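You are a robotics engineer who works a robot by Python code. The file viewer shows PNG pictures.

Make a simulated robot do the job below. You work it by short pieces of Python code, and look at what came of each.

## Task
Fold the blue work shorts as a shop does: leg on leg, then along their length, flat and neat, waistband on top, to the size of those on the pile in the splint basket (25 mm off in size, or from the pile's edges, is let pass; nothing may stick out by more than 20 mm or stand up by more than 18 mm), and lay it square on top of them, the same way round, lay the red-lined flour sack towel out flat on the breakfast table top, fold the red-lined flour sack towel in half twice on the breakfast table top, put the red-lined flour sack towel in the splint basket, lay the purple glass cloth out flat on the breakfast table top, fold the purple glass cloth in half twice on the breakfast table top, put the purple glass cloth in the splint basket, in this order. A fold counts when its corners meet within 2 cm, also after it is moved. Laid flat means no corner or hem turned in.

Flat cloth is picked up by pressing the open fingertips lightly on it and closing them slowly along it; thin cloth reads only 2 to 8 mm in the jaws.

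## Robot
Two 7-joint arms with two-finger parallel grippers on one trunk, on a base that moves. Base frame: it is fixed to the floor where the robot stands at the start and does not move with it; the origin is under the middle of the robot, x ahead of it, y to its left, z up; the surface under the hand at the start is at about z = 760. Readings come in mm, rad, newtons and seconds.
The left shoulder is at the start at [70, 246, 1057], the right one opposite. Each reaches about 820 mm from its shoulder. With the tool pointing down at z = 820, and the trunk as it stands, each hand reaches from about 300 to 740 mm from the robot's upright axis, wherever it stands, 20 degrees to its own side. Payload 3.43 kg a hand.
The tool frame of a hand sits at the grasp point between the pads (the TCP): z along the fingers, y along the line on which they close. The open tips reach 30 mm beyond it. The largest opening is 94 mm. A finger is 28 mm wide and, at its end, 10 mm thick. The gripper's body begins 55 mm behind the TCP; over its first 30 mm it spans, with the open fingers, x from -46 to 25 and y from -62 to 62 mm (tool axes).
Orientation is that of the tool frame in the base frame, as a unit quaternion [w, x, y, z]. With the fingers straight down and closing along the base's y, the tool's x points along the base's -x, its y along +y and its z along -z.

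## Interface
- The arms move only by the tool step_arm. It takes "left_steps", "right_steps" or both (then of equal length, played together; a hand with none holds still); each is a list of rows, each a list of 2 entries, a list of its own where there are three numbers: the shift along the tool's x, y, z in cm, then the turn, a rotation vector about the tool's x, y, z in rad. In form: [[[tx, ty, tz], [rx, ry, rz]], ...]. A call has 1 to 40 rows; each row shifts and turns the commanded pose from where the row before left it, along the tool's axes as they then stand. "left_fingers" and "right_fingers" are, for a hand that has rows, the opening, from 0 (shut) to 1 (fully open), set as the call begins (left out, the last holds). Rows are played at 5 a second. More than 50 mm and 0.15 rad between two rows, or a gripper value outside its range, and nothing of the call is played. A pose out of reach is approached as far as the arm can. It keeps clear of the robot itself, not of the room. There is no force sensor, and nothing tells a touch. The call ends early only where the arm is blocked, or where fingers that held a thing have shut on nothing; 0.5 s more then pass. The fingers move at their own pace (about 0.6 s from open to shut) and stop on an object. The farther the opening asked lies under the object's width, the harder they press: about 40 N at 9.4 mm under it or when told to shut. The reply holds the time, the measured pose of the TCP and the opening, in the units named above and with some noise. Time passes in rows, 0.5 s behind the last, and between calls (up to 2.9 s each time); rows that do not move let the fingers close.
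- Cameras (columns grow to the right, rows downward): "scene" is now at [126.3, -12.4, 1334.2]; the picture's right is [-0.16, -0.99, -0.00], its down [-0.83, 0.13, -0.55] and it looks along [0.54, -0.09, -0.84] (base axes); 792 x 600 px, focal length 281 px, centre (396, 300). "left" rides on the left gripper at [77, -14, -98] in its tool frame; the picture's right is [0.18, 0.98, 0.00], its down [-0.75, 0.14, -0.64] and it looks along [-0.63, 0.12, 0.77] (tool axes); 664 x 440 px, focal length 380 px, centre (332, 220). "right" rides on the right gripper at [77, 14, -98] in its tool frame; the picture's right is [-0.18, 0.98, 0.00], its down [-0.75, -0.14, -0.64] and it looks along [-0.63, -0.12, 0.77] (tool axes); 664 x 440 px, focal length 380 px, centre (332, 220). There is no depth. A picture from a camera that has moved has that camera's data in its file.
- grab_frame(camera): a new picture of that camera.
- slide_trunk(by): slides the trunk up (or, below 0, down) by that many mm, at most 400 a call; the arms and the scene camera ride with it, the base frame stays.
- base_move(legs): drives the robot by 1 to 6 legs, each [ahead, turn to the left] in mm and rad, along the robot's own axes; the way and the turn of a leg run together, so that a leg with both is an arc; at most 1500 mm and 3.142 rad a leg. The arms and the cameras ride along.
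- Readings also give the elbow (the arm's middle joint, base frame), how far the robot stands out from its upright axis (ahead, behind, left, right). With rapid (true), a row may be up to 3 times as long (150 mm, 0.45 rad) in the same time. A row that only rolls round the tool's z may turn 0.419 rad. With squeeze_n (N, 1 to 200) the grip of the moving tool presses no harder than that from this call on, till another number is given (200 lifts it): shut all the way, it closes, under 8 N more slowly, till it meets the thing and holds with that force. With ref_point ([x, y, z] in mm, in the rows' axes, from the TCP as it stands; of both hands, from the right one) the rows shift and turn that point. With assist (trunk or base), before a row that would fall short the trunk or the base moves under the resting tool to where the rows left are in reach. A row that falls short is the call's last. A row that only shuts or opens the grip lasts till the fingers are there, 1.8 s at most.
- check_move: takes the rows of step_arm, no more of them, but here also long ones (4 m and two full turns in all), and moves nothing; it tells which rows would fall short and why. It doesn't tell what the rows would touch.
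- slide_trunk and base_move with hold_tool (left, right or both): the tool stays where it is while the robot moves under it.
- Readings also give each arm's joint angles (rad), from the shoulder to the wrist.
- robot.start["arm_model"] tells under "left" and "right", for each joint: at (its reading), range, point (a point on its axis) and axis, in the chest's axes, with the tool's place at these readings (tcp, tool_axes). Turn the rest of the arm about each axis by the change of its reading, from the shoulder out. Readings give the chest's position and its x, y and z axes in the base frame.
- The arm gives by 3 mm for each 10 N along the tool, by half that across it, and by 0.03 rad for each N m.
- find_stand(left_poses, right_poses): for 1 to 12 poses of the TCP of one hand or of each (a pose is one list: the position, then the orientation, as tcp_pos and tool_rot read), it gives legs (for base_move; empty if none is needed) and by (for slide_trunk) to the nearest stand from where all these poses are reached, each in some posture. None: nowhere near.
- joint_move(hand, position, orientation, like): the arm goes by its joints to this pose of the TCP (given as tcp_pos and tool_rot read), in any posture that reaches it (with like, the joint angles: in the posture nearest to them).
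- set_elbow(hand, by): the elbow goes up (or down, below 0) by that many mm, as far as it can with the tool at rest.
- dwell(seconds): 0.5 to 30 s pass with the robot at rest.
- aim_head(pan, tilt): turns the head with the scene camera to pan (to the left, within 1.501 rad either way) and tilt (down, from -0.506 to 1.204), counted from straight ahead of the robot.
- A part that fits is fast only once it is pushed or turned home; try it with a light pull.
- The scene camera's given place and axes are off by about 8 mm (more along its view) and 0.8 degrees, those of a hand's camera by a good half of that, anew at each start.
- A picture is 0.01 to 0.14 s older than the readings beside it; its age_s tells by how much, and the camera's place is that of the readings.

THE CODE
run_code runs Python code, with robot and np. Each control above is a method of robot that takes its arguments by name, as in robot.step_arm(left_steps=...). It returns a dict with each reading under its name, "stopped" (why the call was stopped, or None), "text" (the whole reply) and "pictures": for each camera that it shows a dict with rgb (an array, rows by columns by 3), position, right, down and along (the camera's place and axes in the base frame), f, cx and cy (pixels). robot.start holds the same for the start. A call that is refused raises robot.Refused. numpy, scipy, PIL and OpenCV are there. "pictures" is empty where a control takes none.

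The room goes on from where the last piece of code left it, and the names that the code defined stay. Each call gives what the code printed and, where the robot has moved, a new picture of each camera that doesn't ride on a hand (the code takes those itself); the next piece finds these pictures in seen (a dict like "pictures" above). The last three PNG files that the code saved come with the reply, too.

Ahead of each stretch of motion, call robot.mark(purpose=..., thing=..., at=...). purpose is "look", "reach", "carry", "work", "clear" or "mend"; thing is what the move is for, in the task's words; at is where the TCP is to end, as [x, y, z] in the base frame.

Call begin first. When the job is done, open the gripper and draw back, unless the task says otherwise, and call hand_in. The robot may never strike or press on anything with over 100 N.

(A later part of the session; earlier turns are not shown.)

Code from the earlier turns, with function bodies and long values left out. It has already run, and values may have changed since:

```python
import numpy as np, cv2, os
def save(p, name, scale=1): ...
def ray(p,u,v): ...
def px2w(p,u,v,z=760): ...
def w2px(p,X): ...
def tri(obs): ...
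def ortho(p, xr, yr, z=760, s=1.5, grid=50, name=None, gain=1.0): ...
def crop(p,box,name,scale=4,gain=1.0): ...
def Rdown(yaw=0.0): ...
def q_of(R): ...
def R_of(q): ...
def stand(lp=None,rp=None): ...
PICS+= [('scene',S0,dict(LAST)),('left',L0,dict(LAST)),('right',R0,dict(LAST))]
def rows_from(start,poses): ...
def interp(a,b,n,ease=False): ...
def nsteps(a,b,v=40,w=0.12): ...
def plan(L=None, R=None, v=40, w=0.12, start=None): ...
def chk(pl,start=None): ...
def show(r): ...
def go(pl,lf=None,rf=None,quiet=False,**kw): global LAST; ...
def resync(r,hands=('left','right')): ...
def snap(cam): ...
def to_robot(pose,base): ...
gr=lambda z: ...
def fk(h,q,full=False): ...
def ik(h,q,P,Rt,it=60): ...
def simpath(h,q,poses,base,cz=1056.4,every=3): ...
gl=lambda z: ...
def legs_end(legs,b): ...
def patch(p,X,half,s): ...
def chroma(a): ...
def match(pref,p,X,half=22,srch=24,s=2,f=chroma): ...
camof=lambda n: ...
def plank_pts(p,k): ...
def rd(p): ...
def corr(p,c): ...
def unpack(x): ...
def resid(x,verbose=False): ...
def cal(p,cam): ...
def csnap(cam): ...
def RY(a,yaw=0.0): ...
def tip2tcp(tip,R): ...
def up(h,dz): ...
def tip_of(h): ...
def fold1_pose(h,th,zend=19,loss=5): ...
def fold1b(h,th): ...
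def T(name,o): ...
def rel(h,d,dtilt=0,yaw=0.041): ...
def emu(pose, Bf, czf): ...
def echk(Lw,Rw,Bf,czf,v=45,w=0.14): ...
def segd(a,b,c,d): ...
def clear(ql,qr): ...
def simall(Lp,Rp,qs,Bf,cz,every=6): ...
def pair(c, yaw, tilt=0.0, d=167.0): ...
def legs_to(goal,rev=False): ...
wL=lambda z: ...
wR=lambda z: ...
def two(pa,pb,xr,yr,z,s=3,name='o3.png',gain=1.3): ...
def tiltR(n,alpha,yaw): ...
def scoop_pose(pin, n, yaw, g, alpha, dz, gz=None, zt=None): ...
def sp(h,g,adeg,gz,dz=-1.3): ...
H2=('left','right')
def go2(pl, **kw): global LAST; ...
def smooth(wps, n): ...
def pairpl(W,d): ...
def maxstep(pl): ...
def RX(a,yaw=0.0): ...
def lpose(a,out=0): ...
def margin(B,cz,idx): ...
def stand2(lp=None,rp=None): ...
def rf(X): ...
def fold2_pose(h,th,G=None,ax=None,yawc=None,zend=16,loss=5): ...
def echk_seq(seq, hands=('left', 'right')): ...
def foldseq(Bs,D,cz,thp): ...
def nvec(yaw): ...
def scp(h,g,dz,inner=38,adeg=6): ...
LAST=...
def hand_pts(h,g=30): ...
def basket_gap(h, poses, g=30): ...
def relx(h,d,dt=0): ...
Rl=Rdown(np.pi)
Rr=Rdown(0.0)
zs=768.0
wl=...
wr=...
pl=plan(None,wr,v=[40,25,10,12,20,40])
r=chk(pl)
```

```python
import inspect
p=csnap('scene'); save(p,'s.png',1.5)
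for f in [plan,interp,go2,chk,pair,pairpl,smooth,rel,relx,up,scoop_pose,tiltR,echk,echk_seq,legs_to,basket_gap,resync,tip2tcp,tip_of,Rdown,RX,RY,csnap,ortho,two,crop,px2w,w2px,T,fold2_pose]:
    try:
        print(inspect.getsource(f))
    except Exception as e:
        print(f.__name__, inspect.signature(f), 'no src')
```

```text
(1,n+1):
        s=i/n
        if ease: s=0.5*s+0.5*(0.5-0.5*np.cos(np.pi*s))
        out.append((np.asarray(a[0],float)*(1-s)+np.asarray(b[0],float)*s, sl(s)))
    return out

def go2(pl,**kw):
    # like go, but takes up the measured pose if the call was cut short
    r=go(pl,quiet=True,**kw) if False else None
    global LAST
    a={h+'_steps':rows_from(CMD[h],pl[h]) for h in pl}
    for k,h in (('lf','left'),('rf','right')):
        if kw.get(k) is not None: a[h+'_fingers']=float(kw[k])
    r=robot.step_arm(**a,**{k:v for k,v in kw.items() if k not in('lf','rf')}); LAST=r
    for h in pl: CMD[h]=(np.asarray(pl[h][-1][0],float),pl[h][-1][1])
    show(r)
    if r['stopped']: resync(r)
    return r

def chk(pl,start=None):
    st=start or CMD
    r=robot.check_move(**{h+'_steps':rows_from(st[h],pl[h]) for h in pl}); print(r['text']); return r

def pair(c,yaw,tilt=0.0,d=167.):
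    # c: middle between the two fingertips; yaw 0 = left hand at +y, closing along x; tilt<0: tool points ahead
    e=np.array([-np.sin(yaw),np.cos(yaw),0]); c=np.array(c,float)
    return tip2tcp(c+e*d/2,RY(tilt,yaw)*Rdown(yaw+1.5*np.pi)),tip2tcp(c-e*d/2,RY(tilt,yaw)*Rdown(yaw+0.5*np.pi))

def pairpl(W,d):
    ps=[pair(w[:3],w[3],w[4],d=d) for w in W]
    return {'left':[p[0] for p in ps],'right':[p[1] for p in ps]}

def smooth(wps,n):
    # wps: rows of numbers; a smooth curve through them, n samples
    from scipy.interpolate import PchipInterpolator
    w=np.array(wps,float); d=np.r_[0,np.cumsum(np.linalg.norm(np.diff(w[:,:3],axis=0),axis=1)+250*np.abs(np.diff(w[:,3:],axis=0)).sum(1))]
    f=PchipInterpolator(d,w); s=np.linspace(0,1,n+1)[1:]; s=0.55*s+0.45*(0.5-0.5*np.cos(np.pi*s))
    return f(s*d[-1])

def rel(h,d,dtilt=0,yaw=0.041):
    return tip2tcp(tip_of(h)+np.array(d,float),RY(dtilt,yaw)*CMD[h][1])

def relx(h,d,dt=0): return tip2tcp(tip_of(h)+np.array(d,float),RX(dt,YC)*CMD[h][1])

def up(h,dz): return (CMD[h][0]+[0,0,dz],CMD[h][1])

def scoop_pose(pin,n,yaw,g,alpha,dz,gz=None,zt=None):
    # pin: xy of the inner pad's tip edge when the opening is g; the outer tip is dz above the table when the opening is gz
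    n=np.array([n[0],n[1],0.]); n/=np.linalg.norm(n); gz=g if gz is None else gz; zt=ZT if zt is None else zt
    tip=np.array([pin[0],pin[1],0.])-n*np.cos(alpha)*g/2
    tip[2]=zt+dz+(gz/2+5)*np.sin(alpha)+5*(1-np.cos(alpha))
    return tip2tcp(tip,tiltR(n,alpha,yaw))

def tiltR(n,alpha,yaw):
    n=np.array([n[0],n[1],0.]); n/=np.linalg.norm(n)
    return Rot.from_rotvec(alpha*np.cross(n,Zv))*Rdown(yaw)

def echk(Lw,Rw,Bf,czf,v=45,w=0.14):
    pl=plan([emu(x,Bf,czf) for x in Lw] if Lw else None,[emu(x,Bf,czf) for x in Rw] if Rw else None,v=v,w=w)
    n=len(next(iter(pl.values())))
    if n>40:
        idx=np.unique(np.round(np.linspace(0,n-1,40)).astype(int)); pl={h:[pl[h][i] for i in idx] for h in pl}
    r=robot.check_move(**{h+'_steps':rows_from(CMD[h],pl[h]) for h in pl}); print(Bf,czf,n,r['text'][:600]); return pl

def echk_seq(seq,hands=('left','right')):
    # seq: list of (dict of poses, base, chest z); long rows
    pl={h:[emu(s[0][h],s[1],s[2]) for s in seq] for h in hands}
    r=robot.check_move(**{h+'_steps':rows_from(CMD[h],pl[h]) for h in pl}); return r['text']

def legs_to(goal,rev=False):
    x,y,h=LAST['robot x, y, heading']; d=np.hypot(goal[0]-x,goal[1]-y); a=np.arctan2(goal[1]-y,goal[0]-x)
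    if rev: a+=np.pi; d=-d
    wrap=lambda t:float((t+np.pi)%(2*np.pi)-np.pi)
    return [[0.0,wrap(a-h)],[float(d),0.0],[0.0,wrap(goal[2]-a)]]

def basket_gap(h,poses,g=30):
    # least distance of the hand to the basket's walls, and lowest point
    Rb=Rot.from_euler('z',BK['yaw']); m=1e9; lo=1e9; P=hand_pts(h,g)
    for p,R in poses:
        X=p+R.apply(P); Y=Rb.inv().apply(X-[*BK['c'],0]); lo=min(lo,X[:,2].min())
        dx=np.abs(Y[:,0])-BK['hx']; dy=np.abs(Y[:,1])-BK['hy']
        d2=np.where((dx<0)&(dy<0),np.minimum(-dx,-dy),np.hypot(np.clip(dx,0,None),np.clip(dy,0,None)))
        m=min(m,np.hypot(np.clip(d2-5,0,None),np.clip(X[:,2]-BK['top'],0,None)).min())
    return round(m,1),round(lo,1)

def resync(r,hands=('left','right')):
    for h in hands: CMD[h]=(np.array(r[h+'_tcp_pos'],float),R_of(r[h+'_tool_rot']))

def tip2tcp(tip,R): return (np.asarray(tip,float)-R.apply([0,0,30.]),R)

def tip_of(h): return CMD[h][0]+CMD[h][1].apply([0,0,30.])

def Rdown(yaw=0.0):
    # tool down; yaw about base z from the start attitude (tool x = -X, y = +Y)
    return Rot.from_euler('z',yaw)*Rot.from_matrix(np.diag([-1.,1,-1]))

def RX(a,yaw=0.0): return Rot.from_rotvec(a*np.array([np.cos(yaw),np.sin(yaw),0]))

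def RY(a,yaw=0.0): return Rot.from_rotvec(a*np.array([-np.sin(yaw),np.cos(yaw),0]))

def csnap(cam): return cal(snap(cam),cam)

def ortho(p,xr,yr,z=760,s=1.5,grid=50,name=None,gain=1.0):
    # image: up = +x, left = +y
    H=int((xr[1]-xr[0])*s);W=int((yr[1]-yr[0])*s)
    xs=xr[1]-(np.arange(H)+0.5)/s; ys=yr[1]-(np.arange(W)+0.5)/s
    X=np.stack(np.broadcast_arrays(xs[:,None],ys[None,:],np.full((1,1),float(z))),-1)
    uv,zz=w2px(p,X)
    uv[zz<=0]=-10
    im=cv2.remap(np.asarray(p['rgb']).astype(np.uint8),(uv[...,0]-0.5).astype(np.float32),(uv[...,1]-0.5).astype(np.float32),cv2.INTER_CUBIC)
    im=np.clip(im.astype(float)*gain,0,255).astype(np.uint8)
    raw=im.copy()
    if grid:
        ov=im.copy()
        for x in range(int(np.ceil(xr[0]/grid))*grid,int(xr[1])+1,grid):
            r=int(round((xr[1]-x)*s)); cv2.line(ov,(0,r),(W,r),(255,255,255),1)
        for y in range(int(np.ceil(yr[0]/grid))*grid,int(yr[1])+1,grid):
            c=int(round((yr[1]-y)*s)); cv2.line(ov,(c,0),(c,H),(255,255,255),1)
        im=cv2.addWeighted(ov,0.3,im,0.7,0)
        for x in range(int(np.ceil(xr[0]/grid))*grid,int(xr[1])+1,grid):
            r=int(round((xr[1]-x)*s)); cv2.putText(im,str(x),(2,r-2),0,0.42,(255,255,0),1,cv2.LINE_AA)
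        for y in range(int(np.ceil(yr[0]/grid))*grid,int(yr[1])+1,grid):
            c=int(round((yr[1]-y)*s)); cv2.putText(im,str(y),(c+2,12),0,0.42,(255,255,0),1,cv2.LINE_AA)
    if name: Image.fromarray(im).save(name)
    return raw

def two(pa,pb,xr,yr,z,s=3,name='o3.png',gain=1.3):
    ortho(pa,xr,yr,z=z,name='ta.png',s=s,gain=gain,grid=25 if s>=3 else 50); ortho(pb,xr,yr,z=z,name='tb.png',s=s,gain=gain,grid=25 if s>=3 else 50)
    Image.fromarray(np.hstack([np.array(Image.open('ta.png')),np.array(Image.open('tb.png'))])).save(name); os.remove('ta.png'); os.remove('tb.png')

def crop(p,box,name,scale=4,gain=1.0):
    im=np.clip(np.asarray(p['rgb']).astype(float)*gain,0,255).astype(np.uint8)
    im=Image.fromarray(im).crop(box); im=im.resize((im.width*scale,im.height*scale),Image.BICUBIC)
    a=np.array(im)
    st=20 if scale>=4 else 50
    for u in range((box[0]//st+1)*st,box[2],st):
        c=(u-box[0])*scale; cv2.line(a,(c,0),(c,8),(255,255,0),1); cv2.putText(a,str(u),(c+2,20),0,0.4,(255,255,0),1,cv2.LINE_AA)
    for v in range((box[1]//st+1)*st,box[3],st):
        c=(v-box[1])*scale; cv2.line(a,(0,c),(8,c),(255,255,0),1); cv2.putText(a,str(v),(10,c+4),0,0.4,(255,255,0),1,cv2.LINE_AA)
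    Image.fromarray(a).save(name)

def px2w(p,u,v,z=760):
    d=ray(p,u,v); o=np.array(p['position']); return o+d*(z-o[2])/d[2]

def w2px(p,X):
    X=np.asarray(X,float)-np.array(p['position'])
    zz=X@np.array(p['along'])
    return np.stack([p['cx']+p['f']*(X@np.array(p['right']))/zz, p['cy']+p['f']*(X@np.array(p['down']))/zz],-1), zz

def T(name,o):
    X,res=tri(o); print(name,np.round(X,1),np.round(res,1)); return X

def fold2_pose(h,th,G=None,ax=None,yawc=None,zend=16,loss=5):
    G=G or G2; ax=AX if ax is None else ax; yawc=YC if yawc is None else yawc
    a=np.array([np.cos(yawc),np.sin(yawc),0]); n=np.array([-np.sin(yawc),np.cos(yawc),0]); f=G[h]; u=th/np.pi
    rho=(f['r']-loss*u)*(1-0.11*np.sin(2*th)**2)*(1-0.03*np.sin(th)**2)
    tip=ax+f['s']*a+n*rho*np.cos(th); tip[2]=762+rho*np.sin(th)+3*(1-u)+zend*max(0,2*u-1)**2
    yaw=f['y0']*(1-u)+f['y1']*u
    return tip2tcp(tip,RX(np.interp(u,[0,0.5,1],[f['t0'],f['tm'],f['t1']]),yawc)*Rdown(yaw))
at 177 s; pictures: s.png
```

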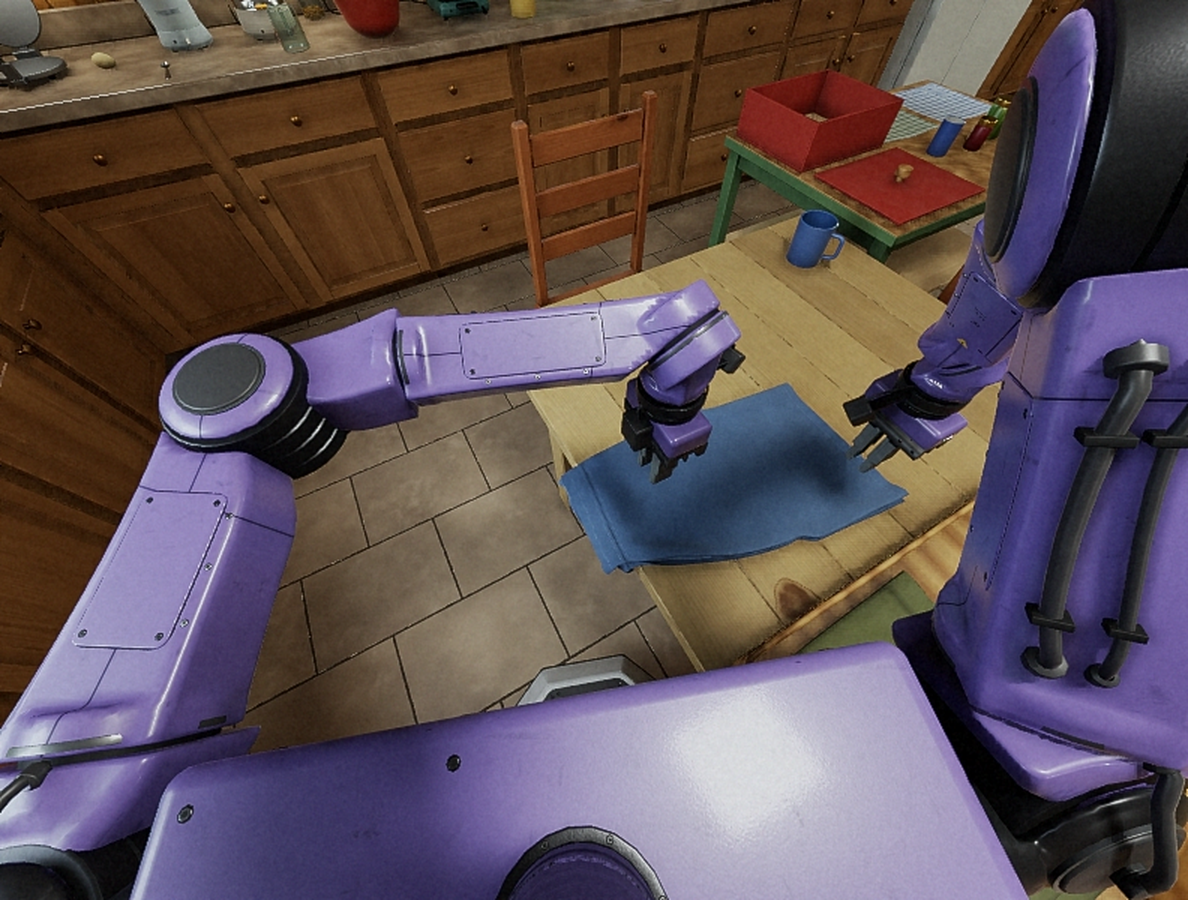

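```python
YA=0.04
W=[(330,-175,950,YA,0),(215,-175,800,YA,-0.96),(266,-175,762,YA,-0.96),(235,-175,850,YA,-0.8),(190,-175,940,YA,-0.55),(150,-175,990,YA,-0.35),(260,-175,985,YA,0),(400,-175,900,YA,0.35),(473,-175,780,YA,0.6),(505,-175,850,YA,0.5)]
def seqW(W,d,B,cz):
    out=[]
    for w in W:
        a,b=pair(w[:3],w[3],w[4],d=d); out.append(({'left':a,'right':b},B,cz))
    return out
for bx in (-60,-110,-160,-210):
    for cz in (1100,1180,1250):
        B=(bx,-185,YA)
        mid=({'left':(np.array([bx+430,-185+120,cz-200.]),Rdown(3.3)),'right':(np.array([bx+430,-185-200,cz-200.]),Rdown(0.1))},B,cz)
        t=echk_seq([mid]+seqW(W,145,B,cz))
        print(bx,cz,t[:420].replace('\n',' | '))
```

```text
-60 1100 left hand would fall short: row 3, 4, 5, 6, 7, 8 (row 3: joint 4 at its end (1 is at the shoulder); short by 122.0 mm and 0.559 rad; the last pose is in reach with the trunk moved by -50.0 mm; with assist the robot looks for a place from which the rows are in reach) | right hand would fall short: row 3, 4, 5, 6, 7, 8 (row 3: joint 1, 4 at its end (1 is at the shoulder); short by 123.0 mm and 0.559 rad; no clear posture
-60 1180 left hand would fall short: row 3, 4, 5, 6, 7, 8, 9, 10, 11 (row 3: the arm would meet the robot's body; short by 69.0 mm and 0.314 rad; the last pose is in reach with the trunk moved by -100.0 mm; with assist the robot looks for a place from which the rows are in reach) | right hand would fall short: row 3, 4, 5, 6, 7, 8, 10, 11 (row 3: the arm would meet the robot's body; short by 151.0 mm and 0.663 rad; no clear pos
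-60 1250 left hand would fall short: row 6, 7, 8, 9, 10, 11 (row 6: the arm would meet the robot's body; short by 77.0 mm and 0.192 rad; the last pose is in reach with the trunk moved by -200.0 mm; with assist the robot looks for a place from which the rows are in reach) | right hand would fall short: row 3, 6, 7, 8, 9, 10, 11 (row 3: the arm would meet the robot's body; short by 179.0 mm and 0.803 rad; no clear posture reaches
-110 1100 left hand would fall short: row 3, 4, 5, 6, 7, 8, 10, 11 (row 3: joint 4 at its end (1 is at the shoulder); short by 72.0 mm and 0.332 rad; no clear posture reaches the last pose from here; it does with the base 100.0 mm ahead and 0.0 to the left; with assist the robot looks for a place from which the rows are in reach) | right hand would fall short: row 3, 4, 5, 6, 7, 8, 10, 11 (row 3: joint 4 at its end (1 is at the 
-110 1180 left hand would fall short: row 6, 7, 8, 10, 11 (row 6: joint 4 at its end (1 is at the shoulder); short by 75.0 mm and 0.192 rad; no clear posture reaches the last pose from here; it does with the base 100.0 mm ahead and 0.0 to the left and the trunk moved by -150.0; with assist the robot looks for a place from which the rows are in reach) | right hand would fall short: row 3, 6, 7, 8, 10, 11 (row 3: the arm would mee
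-110 1250 left hand would fall short: row 6, 7, 8, 10, 11 (row 6: joint 4 at its end (1 is at the shoulder); short by 19.0 mm and 0.052 rad; no clear posture reaches the last pose from here; it does with the base 100.0 mm ahead and 0.0 to the left and the trunk moved by -150.0; with assist the robot looks for a place from which the rows are in reach) | right hand would fall short: row 3, 6, 7, 8, 10, 11 (row 3: the arm would mee
-160 1100 left hand would fall short: row 6, 7, 10, 11 (row 6: joint 4 at its end (1 is at the shoulder); short by 81.0 mm and 0.209 rad; no clear posture reaches the last pose from here; it does with the base 200.0 mm ahead and 0.0 to the left; with assist the robot looks for a place from which the rows are in reach) | right hand would fall short: row 3, 6, 7, 10, 11 (row 3: the arm would meet the robot's body; short by 106.0 m
-160 1180 left hand would fall short: row 6, 7, 10, 11 (row 6: joint 4 at its end (1 is at the shoulder); short by 21.0 mm and 0.052 rad; no clear posture reaches the last pose from here; it does with the base 200.0 mm ahead and 0.0 to the left; with assist the robot looks for a place from which the rows are in reach) | right hand would fall short: row 3, 6, 7, 10, 11 (row 3: the arm would meet the robot's body; short by 137.0 m
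-160 1250 left hand would fall short: row 7, 10, 11 (row 7: joint 4 at its end (1 is at the shoulder); short by 23.0 mm and 0.07 rad; no clear posture reaches the last pose from here; it does with the base 200.0 mm ahead and 0.0 to the left; with assist the robot looks for a place from which the rows are in reach) | right hand would fall short: row 3, 7, 10, 11 (row 3: the arm would meet the robot's body; short by 153.0 mm and 0
-210 1100 left hand would fall short: row 9, 10, 11 (row 9: the arm is stretched; short by 13.0 mm and 0.017 rad; no clear posture reaches the last pose from here; it does with the base 300.0 mm ahead and 0.0 to the left; with assist the robot looks for a place from which the rows are in reach) | right hand would fall short: row 3, 9, 10, 11 (row 3: the arm would meet the robot's body; short by 101.0 mm and 0.454 rad; no clear p
-210 1180 left hand would fall short: row 9, 10, 11 (row 9: the arm is stretched; short by 16.0 mm and 0.035 rad; no clear posture reaches the last pose from here; it does with the base 200.0 mm ahead and 0.0 to the left and the trunk moved by -150.0; with assist the robot looks for a place from which the rows are in reach) | right hand would fall short: row 3, 9, 10, 11 (row 3: the arm would meet the robot's body; short by 128.
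-210 1250 left hand would fall short: row 9, 10, 11 (row 9: the arm is stretched; short by 24.0 mm and 0.052 rad; no clear posture reaches the last pose from here; it does with the base 300.0 mm ahead and 0.0 to the left; with assist the robot looks for a place from which the rows are in reach) | right hand would fall short: row 3, 9, 10, 11 (row 3: the arm would meet the robot's body; short by 139.0 mm and 0.611 rad; no clear p
at 177 s; pictures: scene
```

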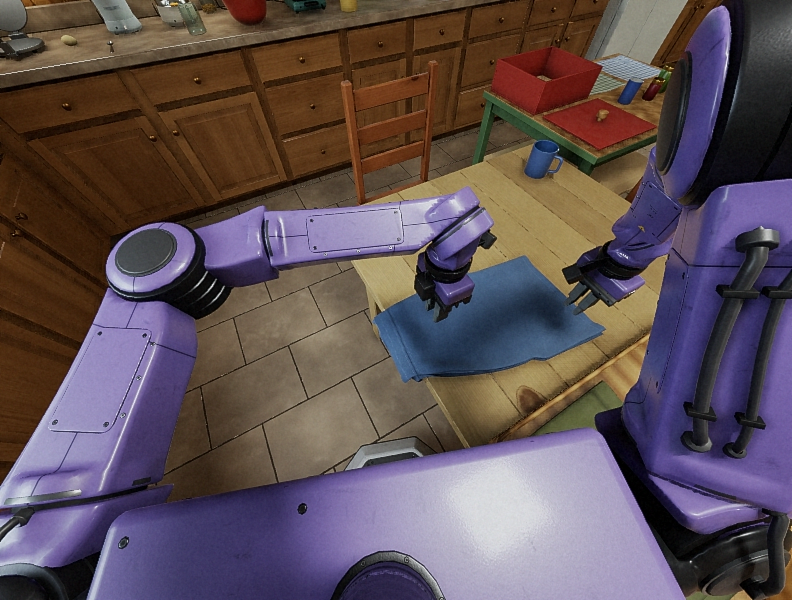

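```python
am=robot.start['arm_model']
for h in am:
    print(h, am[h].keys() if isinstance(am[h],dict) else type(am[h]))
print(am['right'])
seenq=set()
for c,p,st in PICS:
    k=round(st['time'])
    if k in seenq: continue
    seenq.add(k); print(k,np.round(st['robot x, y, heading'],2),round(st['chest position'][2]),np.round(st['left_joint angles'],2),np.round(st['right_joint angles'],2))
```

```text
left dict_keys(['at', 'range', 'point', 'axis', 'slides', 'tcp', 'tool_axes'])
right dict_keys(['at', 'range', 'point', 'axis', 'slides', 'tcp', 'tool_axes'])
{'at': [2.8009, -0.31049, -1.04493, 1.79402, 0.98978, -1.74446, -0.53407], 'range': [[-1.15192, 2.96706], [-0.40143, 2.56563], [-2.56563, 2.56563], [0.03491, 2.51327], [-2.86234, 2.86234], [-2.86234, 2.86234], [-3.00197, 3.00197]], 'point': [[69.8, -177.0, 0.1], [69.8, -246.2, 0.1], [97.5, -219.6, 78.1], [178.6, -182.1, 262.4], [242.5, -271.9, 276.1], [351.0, -469.9, 249.0], [351.1, -470.0, 194.0]], 'axis': [[0.0, -1.0, 0.0001], [0.9426, 0.0, -0.3341], [0.3181, 0.3056, 0.8975], [0.764, 0.4779, -0.4335], [0.4771, -0.8707, -0.1192], [-0.4389, -0.7465, -0.5001], [0.0013, -0.0008, -1.0]], 'slides': [False, False, False, False, False, False, False], 'tcp': [351.3, -470.1, 59.0], 'tool_axes': [[-1.0, -0.0016, -0.0013], [-0.0016, 1.0, -0.0008], [0.0013, -0.0008, -1.0]]}
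0 [ 0.3  4.3 -0. ] 1056 [ 2.34  0.02  1.39  1.28  1.66  2.04 -2.61] [ 2.8  -0.31 -1.04  1.79  0.99 -1.74 -0.53]
2 [ 0.3  4.3 -0. ] 1056 [ 2.34  0.02  1.39  1.28  1.66  2.04 -2.61] [ 2.8  -0.31 -1.04  1.79  0.99 -1.74 -0.53]
8 [ 264.8  -150.6     0.15] 1057 [ 2.34  0.02  1.39  1.28  1.66  2.04 -2.61] [ 2.88 -0.26 -0.96  1.8   0.89 -1.7  -0.48]
13 [ 264.8  -150.6     0.15] 1057 [ 1.98  0.71  1.02  1.46  1.44  1.6  -1.53] [ 2.11 -0.2  -0.11  0.96  0.61 -1.37 -1.15]
14 [ 264.8  -150.6     0.15] 1058 [ 1.8   0.68  1.    1.39  1.44  1.45 -1.48] [ 1.9  -0.18 -0.16  0.87  0.6  -1.27 -1.25]
16 [ 264.8  -150.6     0.15] 1058 [ 1.8   0.68  1.    1.39  1.44  1.46 -1.49] [ 1.91 -0.18 -0.16  0.88  0.6  -1.26 -1.25]
20 [ 264.8  -150.6     0.15] 1056 [ 2.44  1.53  0.98  2.47  0.98  1.76 -1.28] [ 2.96  0.87  0.96  2.38 -0.5  -1.65  0.26]
29 [ -66.7  -198.2     0.16] 1057 [ 1.88  0.47  1.12  0.83  1.52  1.37 -1.76] [ 2.18  0.29  1.03  0.99 -0.68 -1.59 -0.41]
34 [ -66.7  -198.2     0.16] 1056 [ 1.83  1.21  0.92  2.02  0.46  0.78 -0.58] [ 2.2   0.25  0.63  2.49 -2.01 -1.45  1.53]
36 [ -66.7  -198.2     0.16] 1057 [ 2.12  1.07  0.91  1.86  1.26  1.35 -1.35] [ 2.4   0.58  0.82  2.33 -1.   -1.16  0.43]
45 [27.1   3.6   0.06] 1157 [ 2.1   1.08  0.93  1.87  1.23  1.36 -1.35] [ 2.39  0.58  0.82  2.33 -1.01 -1.16  0.45]
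48 [27.1   3.6   0.06] 1157 [1.61 0.44 1.13 1.23 1.36 1.4  0.33] [ 1.8  -0.38  0.9   1.16 -0.66 -1.19  1.64]
50 [27.1   3.6   0.06] 1158 [1.5  0.38 1.14 1.16 1.35 1.31 0.36] [ 1.63 -0.31  0.92  1.14 -0.87 -1.17  1.66]
53 [27.1   3.6   0.06] 1157 [1.5  0.39 1.15 1.16 1.36 1.31 0.36] [ 1.64 -0.32  0.92  1.13 -0.86 -1.18  1.66]
55 [27.1   3.6   0.06] 1157 [1.55 0.41 1.15 1.21 1.36 1.34 0.37] [ 1.7  -0.3   0.93  1.19 -0.83 -1.19  1.67]
56 [27.1   3.6   0.06] 1157 [1.47 0.46 1.2  1.17 1.42 1.26 0.25] [ 1.4  -0.4   1.15  0.86 -1.02 -1.59  1.81]
60 [27.1   3.6   0.06] 1156 [1.45 0.46 1.22 1.17 1.45 1.24 0.24] [ 1.42 -0.39  1.13  0.89 -0.99 -1.61  1.83]
62 [27.1   3.6   0.06] 1155 [1.39 0.53 1.31 1.17 1.56 1.19 0.14] [ 1.39 -0.4   1.16  0.86 -1.01 -1.72  1.87]
63 [27.1   3.7   0.06] 1155 [1.39 0.52 1.32 1.17 1.56 1.19 0.13] [ 1.39 -0.39  1.16  0.86 -1.01 -1.71  1.87]
72 [27.1   3.6   0.06] 1255 [2.34 0.44 1.35 1.5  1.5  2.16 1.85] [ 2.08  0.48  1.68  1.53 -0.15 -2.48  0.56]
83 [27.1   3.6   0.06] 1255 [1.72 1.06 1.73 1.94 1.96 1.3  2.04] [ 2.08  0.48  1.68  1.53 -0.15 -2.48  0.56]
89 [27.1   3.6   0.06] 1254 [1.   1.13 1.65 1.66 2.56 1.13 0.91] [ 2.08  0.48  1.68  1.53 -0.15 -2.48  0.56]
92 [27.1   3.6   0.06] 1254 [1.15 0.74 1.58 1.59 2.31 1.25 1.07] [ 2.08  0.48  1.68  1.53 -0.15 -2.48  0.56]
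94 [27.1   3.6   0.06] 1254 [1.16 0.75 1.58 1.6  2.31 1.24 1.08] [ 2.08  0.48  1.68  1.53 -0.15 -2.48  0.56]
100 [27.1   3.6   0.06] 1254 [2.29 0.39 1.24 1.41 1.48 1.92 1.87] [ 1.9   0.85  1.77  1.59 -0.49 -2.45  0.16]
114 [27.1   3.6   0.06] 1256 [ 0.64  0.69  1.23  2.23 -0.61  1.82  2.81] [ 1.57 -0.15 -0.03  2.38 -0.39  1.49 -1.85]
117 [27.1   3.6   0.06] 1254 [1.   0.76 1.71 2.26 0.44 1.98 2.34] [ 2.5   0.07 -0.07  2.42 -0.09 -0.1  -1.52]
136 [ 164.9  -288.3     1.26] 1109 [ 1.52  0.37  1.44  1.72  0.98  1.72 -0.1 ] [ 1.82 -0.09 -0.48  0.78  0.92 -1.35  1.24]
139 [ 164.9  -288.3     1.26] 1074 [ 1.42  0.4   1.48  1.67  1.01  1.66 -0.02] [ 1.61 -0.01 -0.48  0.39  0.92 -1.6   1.46]
141 [ 164.9  -288.3     1.26] 1074 [ 1.4   0.39  1.5   1.67  1.03  1.65 -0.  ] [ 1.67 -0.04 -0.49  0.53  0.91 -1.57  1.43]
151 [  88.5  -520.4     1.27] 1074 [ 1.85  0.01  1.48  1.19  1.18  1.94 -0.65] [ 2.34  0.03 -0.62  1.02  1.1  -1.49  1.04]
156 [  88.5  -520.4     1.27] 1074 [ 1.75 -0.41  1.19  1.65  0.75  1.85 -0.1 ] [ 2.65  0.62 -0.87  2.03  1.56 -0.8  -0.78]
157 [  88.5  -520.4     1.27] 1074 [ 1.75 -0.41  1.2   1.65  0.75  1.85 -0.1 ] [ 2.42  0.29 -0.78  1.98  1.32 -0.74 -0.3 ]
164 [  88.5  -520.4     1.27] 1074 [ 1.76 -0.03  1.59  1.66  1.15  1.9  -0.52] [ 2.57 -0.26 -0.85  2.07  1.04 -1.14  0.41]
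168 [  88.5  -520.4     1.27] 1073 [ 1.72 -0.05  1.57  1.54  1.12  1.9  -0.29] [ 2.66 -0.26 -0.72  2.15  0.95 -1.03  0.48]
172 [  88.5  -520.4     1.27] 1073 [ 1.72 -0.05  1.57  1.54  1.12  1.9  -0.29] [ 2.67 -0.26 -0.46  2.34  0.97 -0.7   0.44]
177 [  88.5  -520.4     1.27] 1073 [ 1.72 -0.05  1.57  1.54  1.12  1.9  -0.29] [ 2.61 -0.14 -0.68  2.16  0.88 -0.86  0.41]
at 177 s; pictures: none, as the robot has not moved
```

```python
W1=[(200,-175,840,YA,-0.9),(230,-175,785,YA,-0.96),(266,-175,762,YA,-0.96),(235,-175,850,YA,-0.8),(190,-175,940,YA,-0.55),(140,-175,985,YA,-0.35)]
W2=[(320,-175,985,YA,-0.35),(390,-175,945,YA,0.05),(445,-175,870,YA,0.35),(480,-175,780,YA,0.6),(505,-175,830,YA,0.55),(500,-175,900,YA,0.2)]
for bx,adv in ((-210,180),(-230,180),(-210,200)):
    for cz in (1073,1110,1150):
        B=(bx,-175-0.04*(266-bx),YA); B2=(bx+adv,B[1]+0.04*adv,YA)
        W2_=[(140+adv,)+W2[0][1:]]+W2[1:]
        mid=({'left':(np.array([bx+430,-185+200,cz-170.]),Rdown(4.0)),'right':None},B,cz)
        t=echk_seq([mid]+seqW(W1,145,B,cz)+seqW(W2_,145,B2,cz),hands=('left',))
        print(bx,adv,cz,t[:260].replace('\n',' | '))
```

```text
-210 180 1073 left hand would fall short: row 2 (row 2: joint 4 at its end (1 is at the shoulder); short by 33.0 mm and 0.279 rad; another posture of the arm reaches the last pose; with assist the robot looks for a place from which the rows are in reach)
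-210 180 1110 every row is in reach
-210 180 1150 every row is in reach
-230 180 1073 every row is in reach
-230 180 1110 left hand would fall short: row 12 (row 12: the arm is stretched; short by 36.0 mm and 0.017 rad; another posture of the arm reaches the last pose; with assist the robot looks for a place from which the rows are in reach)
-230 180 1150 left hand would fall short: row 11, 12 (row 11: the arm is stretched; short by 11.0 mm and 0.035 rad; another posture of the arm reaches the last pose; with assist the robot looks for a place from which the rows are in reach)
-210 200 1073 left hand would fall short: row 2 (row 2: joint 4 at its end (1 is at the shoulder); short by 33.0 mm and 0.279 rad; another posture of the arm reaches the last pose; with assist the robot looks for a place from which the rows are in reach)
-210 200 1110 every row is in reach
-210 200 1150 every row is in reach
at 177 s; pictures: scene
```

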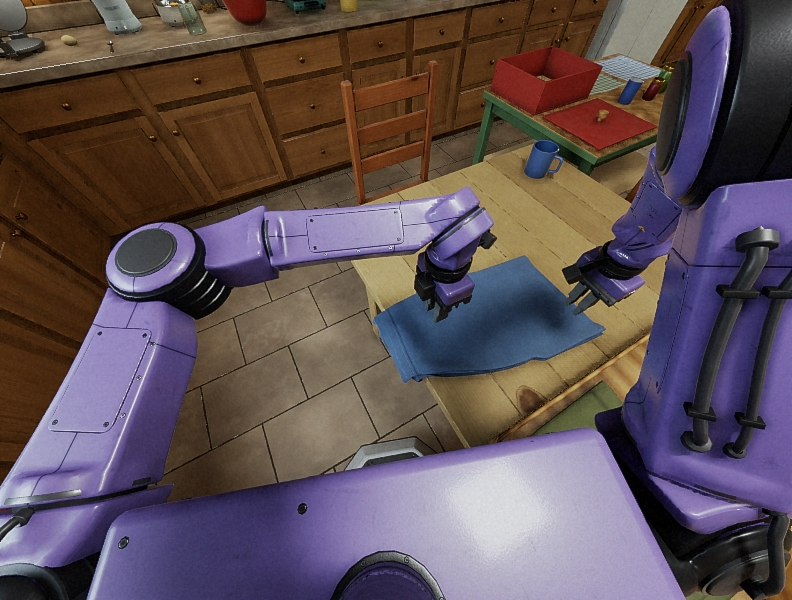

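```python
ps_side=csnap('scene'); pl_side=csnap('left')
crop(ps_side,(350,270,470,400),'a.png',8,1.5)
save(pl_side,'b.png',1.6)
ortho(pl_side,(200,400),(-340,-40),z=764,s=3,grid=25,name='c.png',gain=1.4)
```

```text
at 177 s; pictures: a.png, b.png, c.png
```

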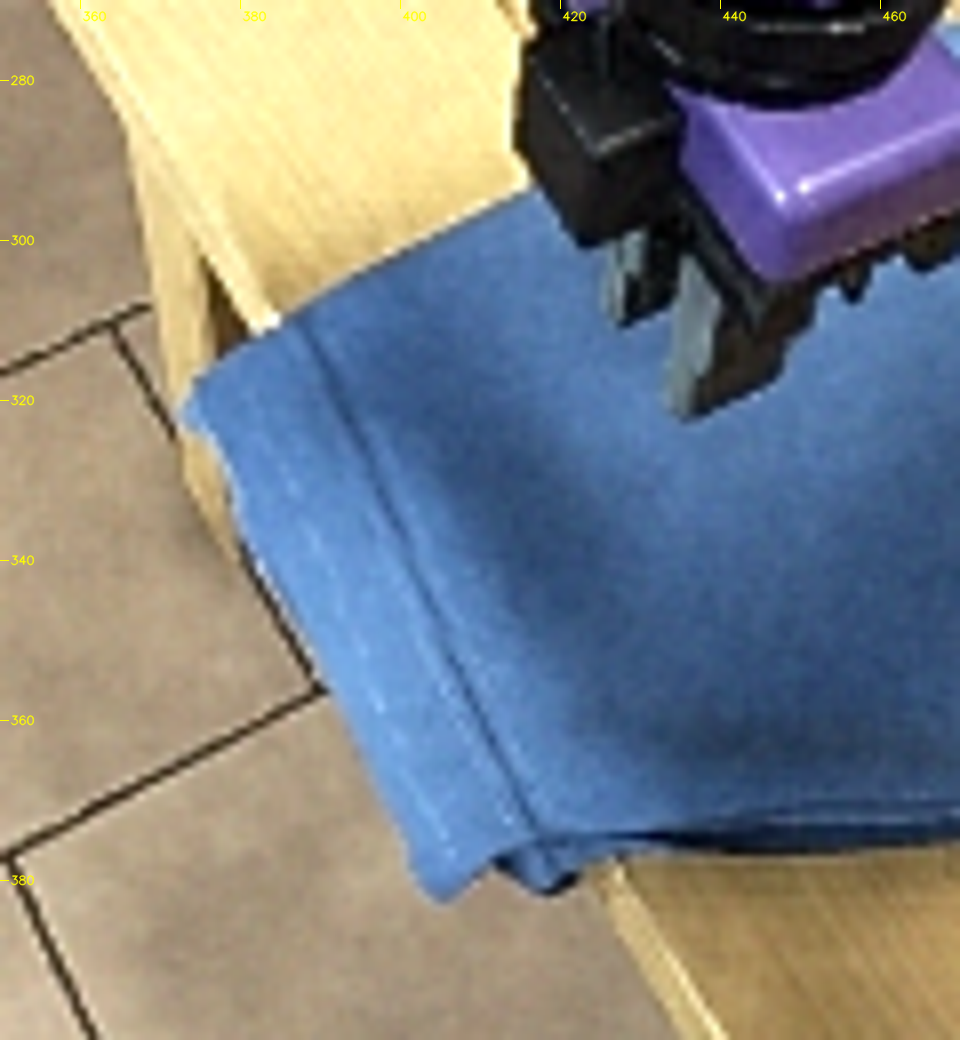

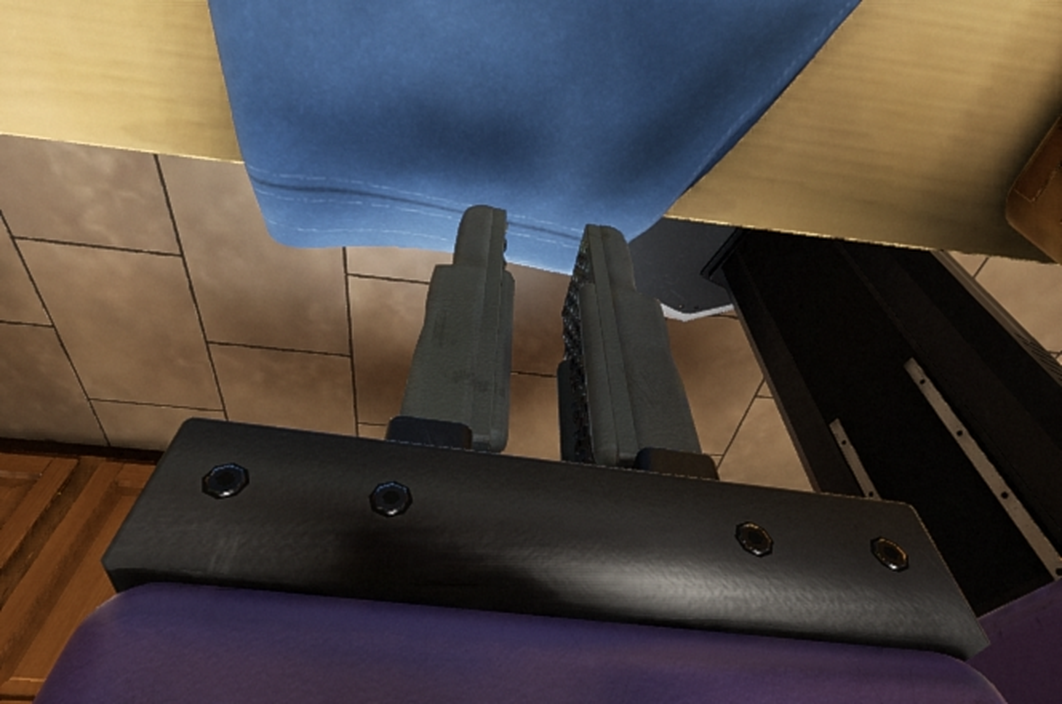

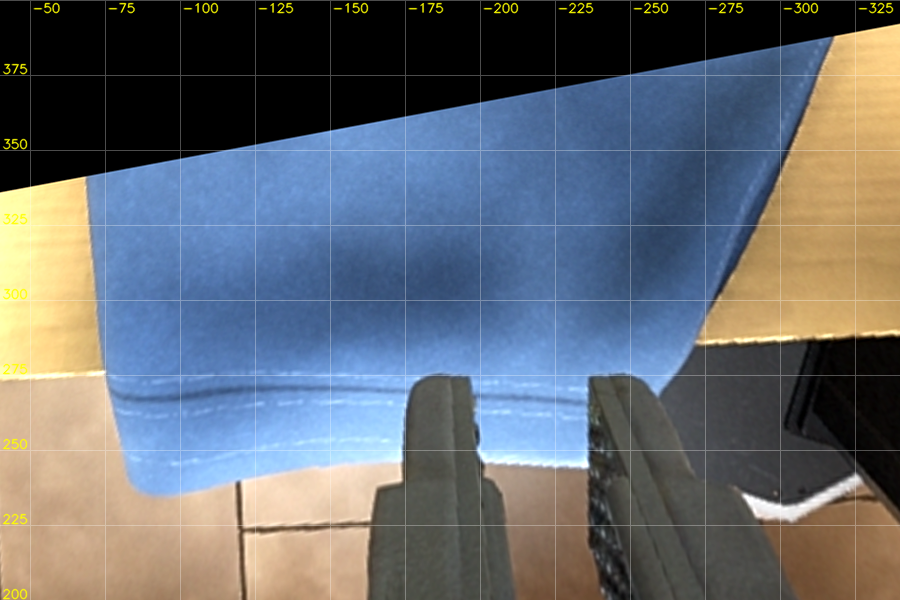

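```python
legs=[[120,0.33],[330,0],[-171,-1.558],[-208,0]]
print(legs_end(legs,LAST['robot x, y, heading']))
robot.mark(purpose='reach',thing='waistband of the blue work shorts',at=[240,-105,780])
r=robot.slide_trunk(by=55); LAST=r; resync(r)
r=robot.base_move(legs=legs); LAST=r; resync(r); show(r)
r=robot.aim_head(pan=0.0,tilt=0.85); LAST=r
```

```text
[-217.228 -193.17     0.04 ]
t 187.2 stopped None base [-214.2, -200.7, 0.09] chest z 1129
 left [ 171.7 -301.2  984.9] err [0. 0. 0.] rot err 0.000 w 18.4 j [ 1.71 -0.05  1.57  1.54  1.1   1.91 -0.29] elbow [120.0, 31.0, 1170.0]
 right [ 187.1 -599.3  945. ] err [0. 0. 0.] rot err 0.000 w 13.6 j [ 2.6  -0.14 -0.69  2.16  0.9  -0.86  0.4 ] elbow [41.0, -403.0, 1366.0]
at 188 s; pictures: scene
```

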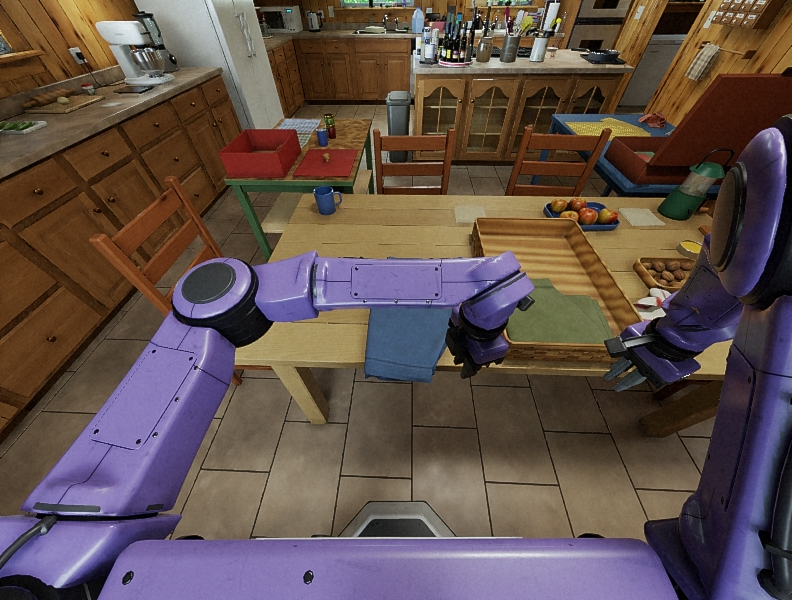

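```python
ps_f=csnap('scene')
crop(ps_f,(350,330,460,400),'a.png',10,1.6)
ortho(ps_f,(180,420),(-360,-20),z=762,s=3,grid=25,name='c.png',gain=1.5)
print(np.round(ps_f['position']))
```

```text
[ -87. -200. 1432.]
at 188 s; pictures: a.png, c.png
```

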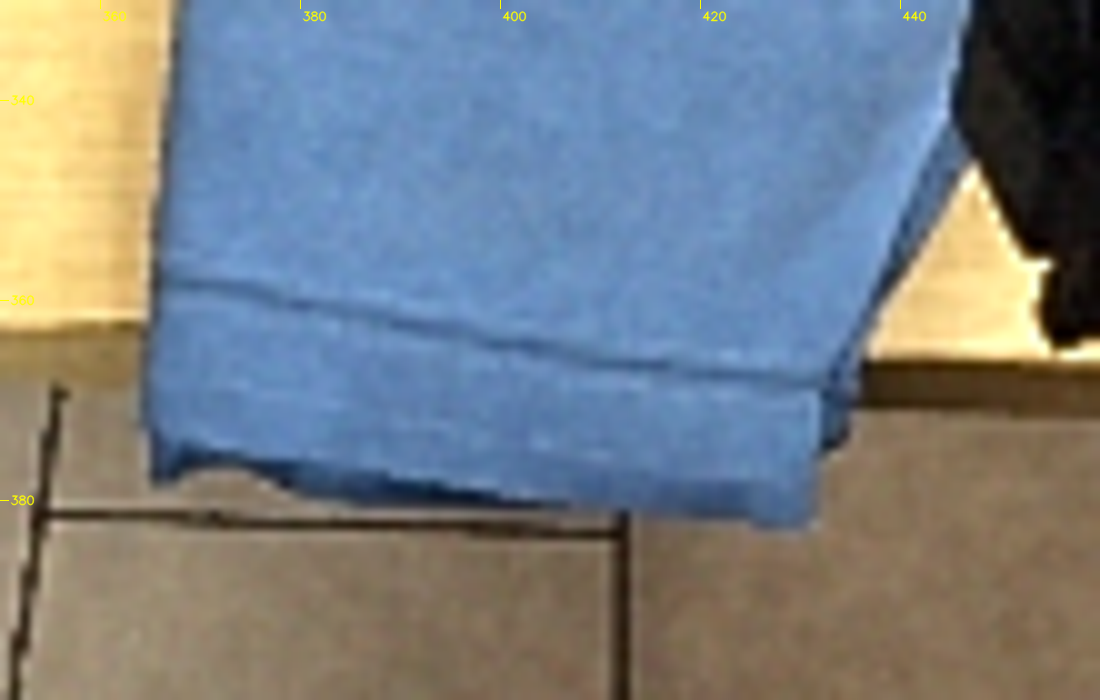

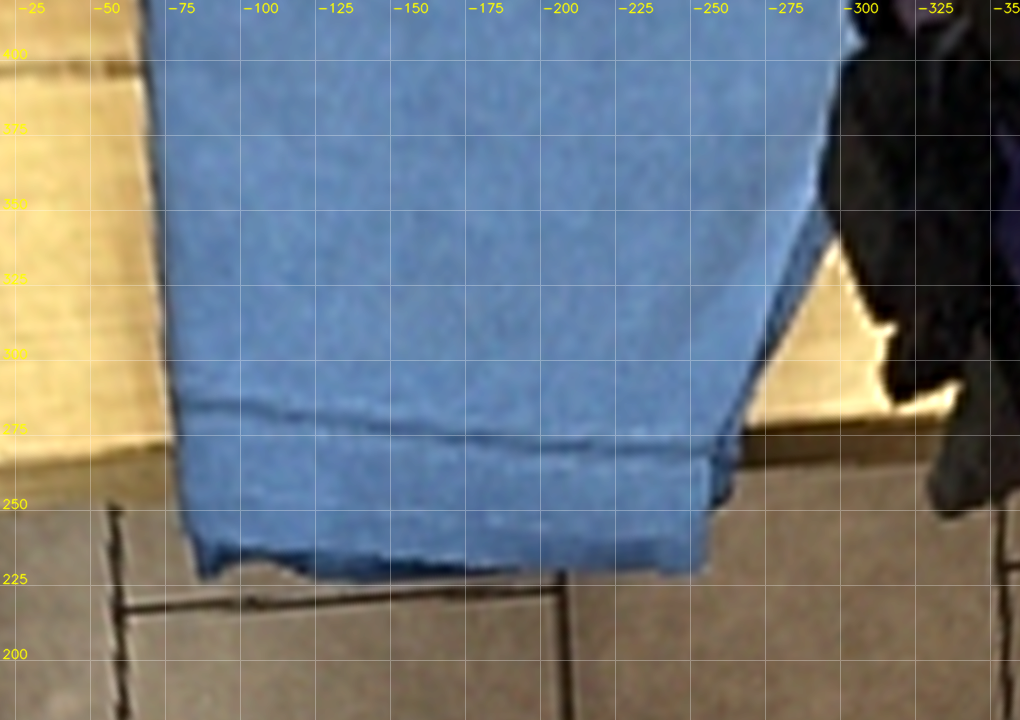

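```python
B=LAST['robot x, y, heading']; cz=LAST['chest position'][2]
SL,SR=pair((185,-170,870),YA,-0.65,d=230)
n=20; Lp=[]
p0=tip_of('left'); y0=np.pi+B[2]-1.268; 
for i in range(1,n+1):
    s=i/n; e=0.5*s+0.5*(0.5-0.5*np.cos(np.pi*s))
    tip=p0*(1-e)+(SL[0]+SL[1].apply([0,0,30.]))*e+np.array([30*np.sin(np.pi*e),0,0])
    Lp.append(tip2tcp(tip,RY(-0.65*s*s,YA)*Rdown(y0+(YA+1.5*np.pi-y0)*s)))
pl={'left':Lp}; print(maxstep(pl)); r=chk(pl)
q=np.array(LAST['left_joint angles'])
for ps in Lp:
    p,R=to_robot(ps,B); q,ep,er=ik('left',q,p-[0,0,cz],R.as_matrix())
print('left',np.round(q,2),ep)
p,R=to_robot(SR,B)
for j7 in (-2.5,-1.5,0,1.5,2.5):
    qr,ep,er=ik('right',[q[0],q[1],q[2],q[3],-q[4],-q[5],j7],p-[0,0,cz],R.as_matrix(),it=200); print(np.round(qr,2),round(ep,1),round(er,3))
```

```text
{'left': (np.float64(16.7), np.float64(0.153))}
every row is in reach
left [ 1.14  0.89  1.61  2.49 -0.11  1.94  2.47] 4.004946831146882
[ 1.43  0.49  1.26  2.49 -0.66 -2.84 -2.98] 123.6 1.437
[ 1.14  0.88  1.58  2.49 -1.94 -2.07  0.77] 14.2 0.038
[ 1.25  0.87  1.49  2.49 -1.92 -2.02  0.8 ] 14.3 0.038
[ 0.43  0.71  2.17  2.49 -2.11 -2.33  0.49] 13.5 0.038
[ 0.48  0.73  2.14  2.49 -2.09 -2.31  0.52] 13.6 0.038
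at 188 s; pictures: scene
```

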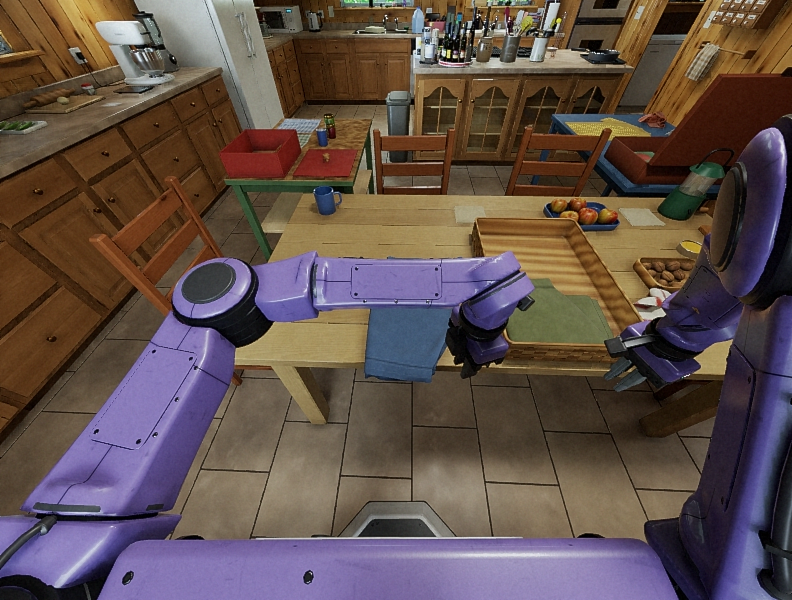

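```python
SL,SR=pair((205,-170,865),YA,-0.55,d=220)
W1=[(205,-170,865,YA,-0.55),(225,-170,785,YA,-0.9),(266,-170,762,YA,-0.9),(235,-170,850,YA,-0.75),(190,-170,940,YA,-0.5),(145,-170,985,YA,-0.25)]
W2=[(345,-162,985,YA,-0.25),(400,-162,935,YA,0.1),(445,-162,870,YA,0.35),(480,-162,780,YA,0.6),(505,-162,830,YA,0.55),(500,-162,900,YA,0.2)]
def simh(h,q,poses,B,cz,pr=True):
    out=[]
    for ps in poses:
        p,R=to_robot(ps,B); q,ep,er=ik(h,q,p-[0,0,cz],R.as_matrix(),it=150); out.append((q,ep,er))
    return out
p,R=to_robot(SR,B)
for seed in ([1.3,0.8,1.5,2.3,-1.9,-2.0,0.7],[1.3,0.8,1.5,2.3,1.2,2.0,-2.4]):
    qr,ep,er=ik('right',seed,p-[0,0,cz],R.as_matrix(),it=200); print('start',np.round(qr,2),round(ep,1),round(er,3))
    o=simh('right',qr,pairpl(smooth(W1,24),140)['right'],B,cz)
    for x in o[3::4]: print('  ',np.round(x[0],2),round(x[1],1))
    B2=(B[0]+200*np.cos(B[2]),B[1]+200*np.sin(B[2]),B[2])
    o=simh('right',o[-1][0],pairpl(smooth(W2,24),140)['right'],B2,cz)
    for x in o[3::4]: print('  2',np.round(x[0],2),round(x[1],1))
```

```text
start [ 1.29  0.86  1.54  2.43 -1.81 -1.92  0.68] 0.0 0.0
   [ 1.2   0.66  1.35  2.34 -2.18 -2.03  0.91] 0.0
   [ 1.16  0.61  1.2   2.15 -2.49 -1.86  0.92] 0.0
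   [ 1.27  0.66  1.33  2.26 -2.2  -1.89  0.82] 0.0
   [ 1.43  0.69  1.55  2.39 -1.63 -2.06  0.84] 0.0
   [ 1.59  0.68  1.67  2.38 -1.17 -2.11  0.87] 0.0
   [ 1.68  0.67  1.72  2.34 -0.88 -2.11  0.86] 0.0
  2 [ 1.57  0.7   1.73  2.16 -0.82 -2.1   0.66] 0.0
  2 [ 1.46  0.62  1.71  1.85 -0.73 -2.13  0.45] 0.0
  2 [ 1.32  0.46  1.67  1.4  -0.65 -2.2   0.21] 0.0
  2 [ 1.26  0.21  1.66  0.85 -0.58 -2.33  0.01] 0.0
  2 [ 1.4   0.34  1.68  1.12 -0.57 -2.31  0.15] 0.0
  2 [ 1.43  0.48  1.73  1.45 -0.77 -2.18  0.22] 0.0
start [ 2.19  0.52  0.77  2.43  0.64  1.26 -2.98] 0.0 0.0
   [ 2.04  0.17  0.73  2.34  0.26  1.51 -2.65] 0.0
   [ 1.87  0.03  0.58  2.15  0.05  1.56 -2.53] 0.0
   [ 2.05  0.2   0.7   2.26  0.29  1.4  -2.67] 0.0
   [ 2.27  0.4   0.89  2.39  0.79  1.3  -2.98] 0.0
   [ 2.7   0.3   0.82  2.38  1.57  0.93 -2.98] 0.1
   [ 2.51  0.53  1.04  2.34  1.57  1.29 -2.98] 0.2
  2 [ 2.29  0.59  1.05  2.16  1.57  1.42 -2.98] 0.2
  2 [ 2.    0.55  1.11  1.85  1.57  1.59 -2.98] 0.3
  2 [ 1.7   0.4   1.14  1.4   1.57  1.78 -2.98] 0.4
  2 [ 1.51  0.16  1.09  0.86  1.57  2.   -2.98] 1.0
  2 [ 1.72  0.29  1.12  1.13  1.57  1.92 -2.98] 0.6
  2 [ 1.88  0.41  1.1   1.45  1.57  1.67 -2.98] 0.4
at 188 s; pictures: none, as the robot has not moved
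```

```python
n=22; Lp=[]
p0=tip_of('left')
for i in range(1,n+1):
    s=i/n; e=0.5*s+0.5*(0.5-0.5*np.cos(np.pi*s))
    tip=p0*(1-e)+(SL[0]+SL[1].apply([0,0,30.]))*e+np.array([20*np.sin(np.pi*e),0,0])
    Lp.append(tip2tcp(tip,RY(-0.55*s*s,YA)*Rdown(y0+(YA+1.5*np.pi-y0)*s)))
pl={'left':Lp}; print(maxstep(pl)); r=chk(pl)
if 'every row' in r['text']:
    robot.mark(purpose='reach',thing='waistband of the blue work shorts',at=[round(float(x)) for x in SL[0]])
    r=go2(pl,lf=0.85)
    robot.mark(purpose='reach',thing='waistband of the blue work shorts',at=[round(float(x)) for x in SR[0]])
    r=robot.joint_move(hand='right',position=[float(x) for x in SR[0]],orientation=[float(x) for x in q_of(SR[1])],like=[1.29,0.86,1.54,2.43,-1.81,-1.92,0.68]); LAST=r; resync(r,('right',)); show(r)
    pL=csnap('left'); pR=csnap('right'); save(pL,'a.png',1.6); save(pR,'b.png',1.6)
```

```text
{'left': (np.float64(15.1), np.float64(0.136))}
every row is in reach
t 193.3 stopped None base [-214.2, -200.7, 0.09] chest z 1129
 left [185.6 -60.8 890.6] err [ 0.7 -0.1  0. ] rot err 0.002 w 79.6 j [1.14 0.84 1.69 2.39 0.06 1.91 2.41] elbow [10.0, 262.0, 1042.0]
 right [ 187.4 -599.2  944.9] err [ 0.3  0.1 -0.1] rot err 0.000 w 13.6 j [ 2.6  -0.14 -0.69  2.16  0.9  -0.86  0.4 ] elbow [41.0, -404.0, 1366.0]
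t 196.9 stopped None base [-214.2, -200.7, 0.09] chest z 1129
 left [185.1 -60.9 890.6] err [ 0.2 -0.2  0. ] rot err 0.003 w 79.6 j [1.13 0.84 1.7  2.39 0.05 1.92 2.4 ] elbow [9.0, 262.0, 1040.0]
 right [ 194.6 -280.5  890.8] err [0. 0. 0.] rot err 0.000 w 13.6 j [ 1.4   0.84  1.45  2.42 -1.79 -1.87  0.7 ] elbow [104.0, -618.0, 1087.0]
at 197 s; pictures: scene, a.png, b.png
```

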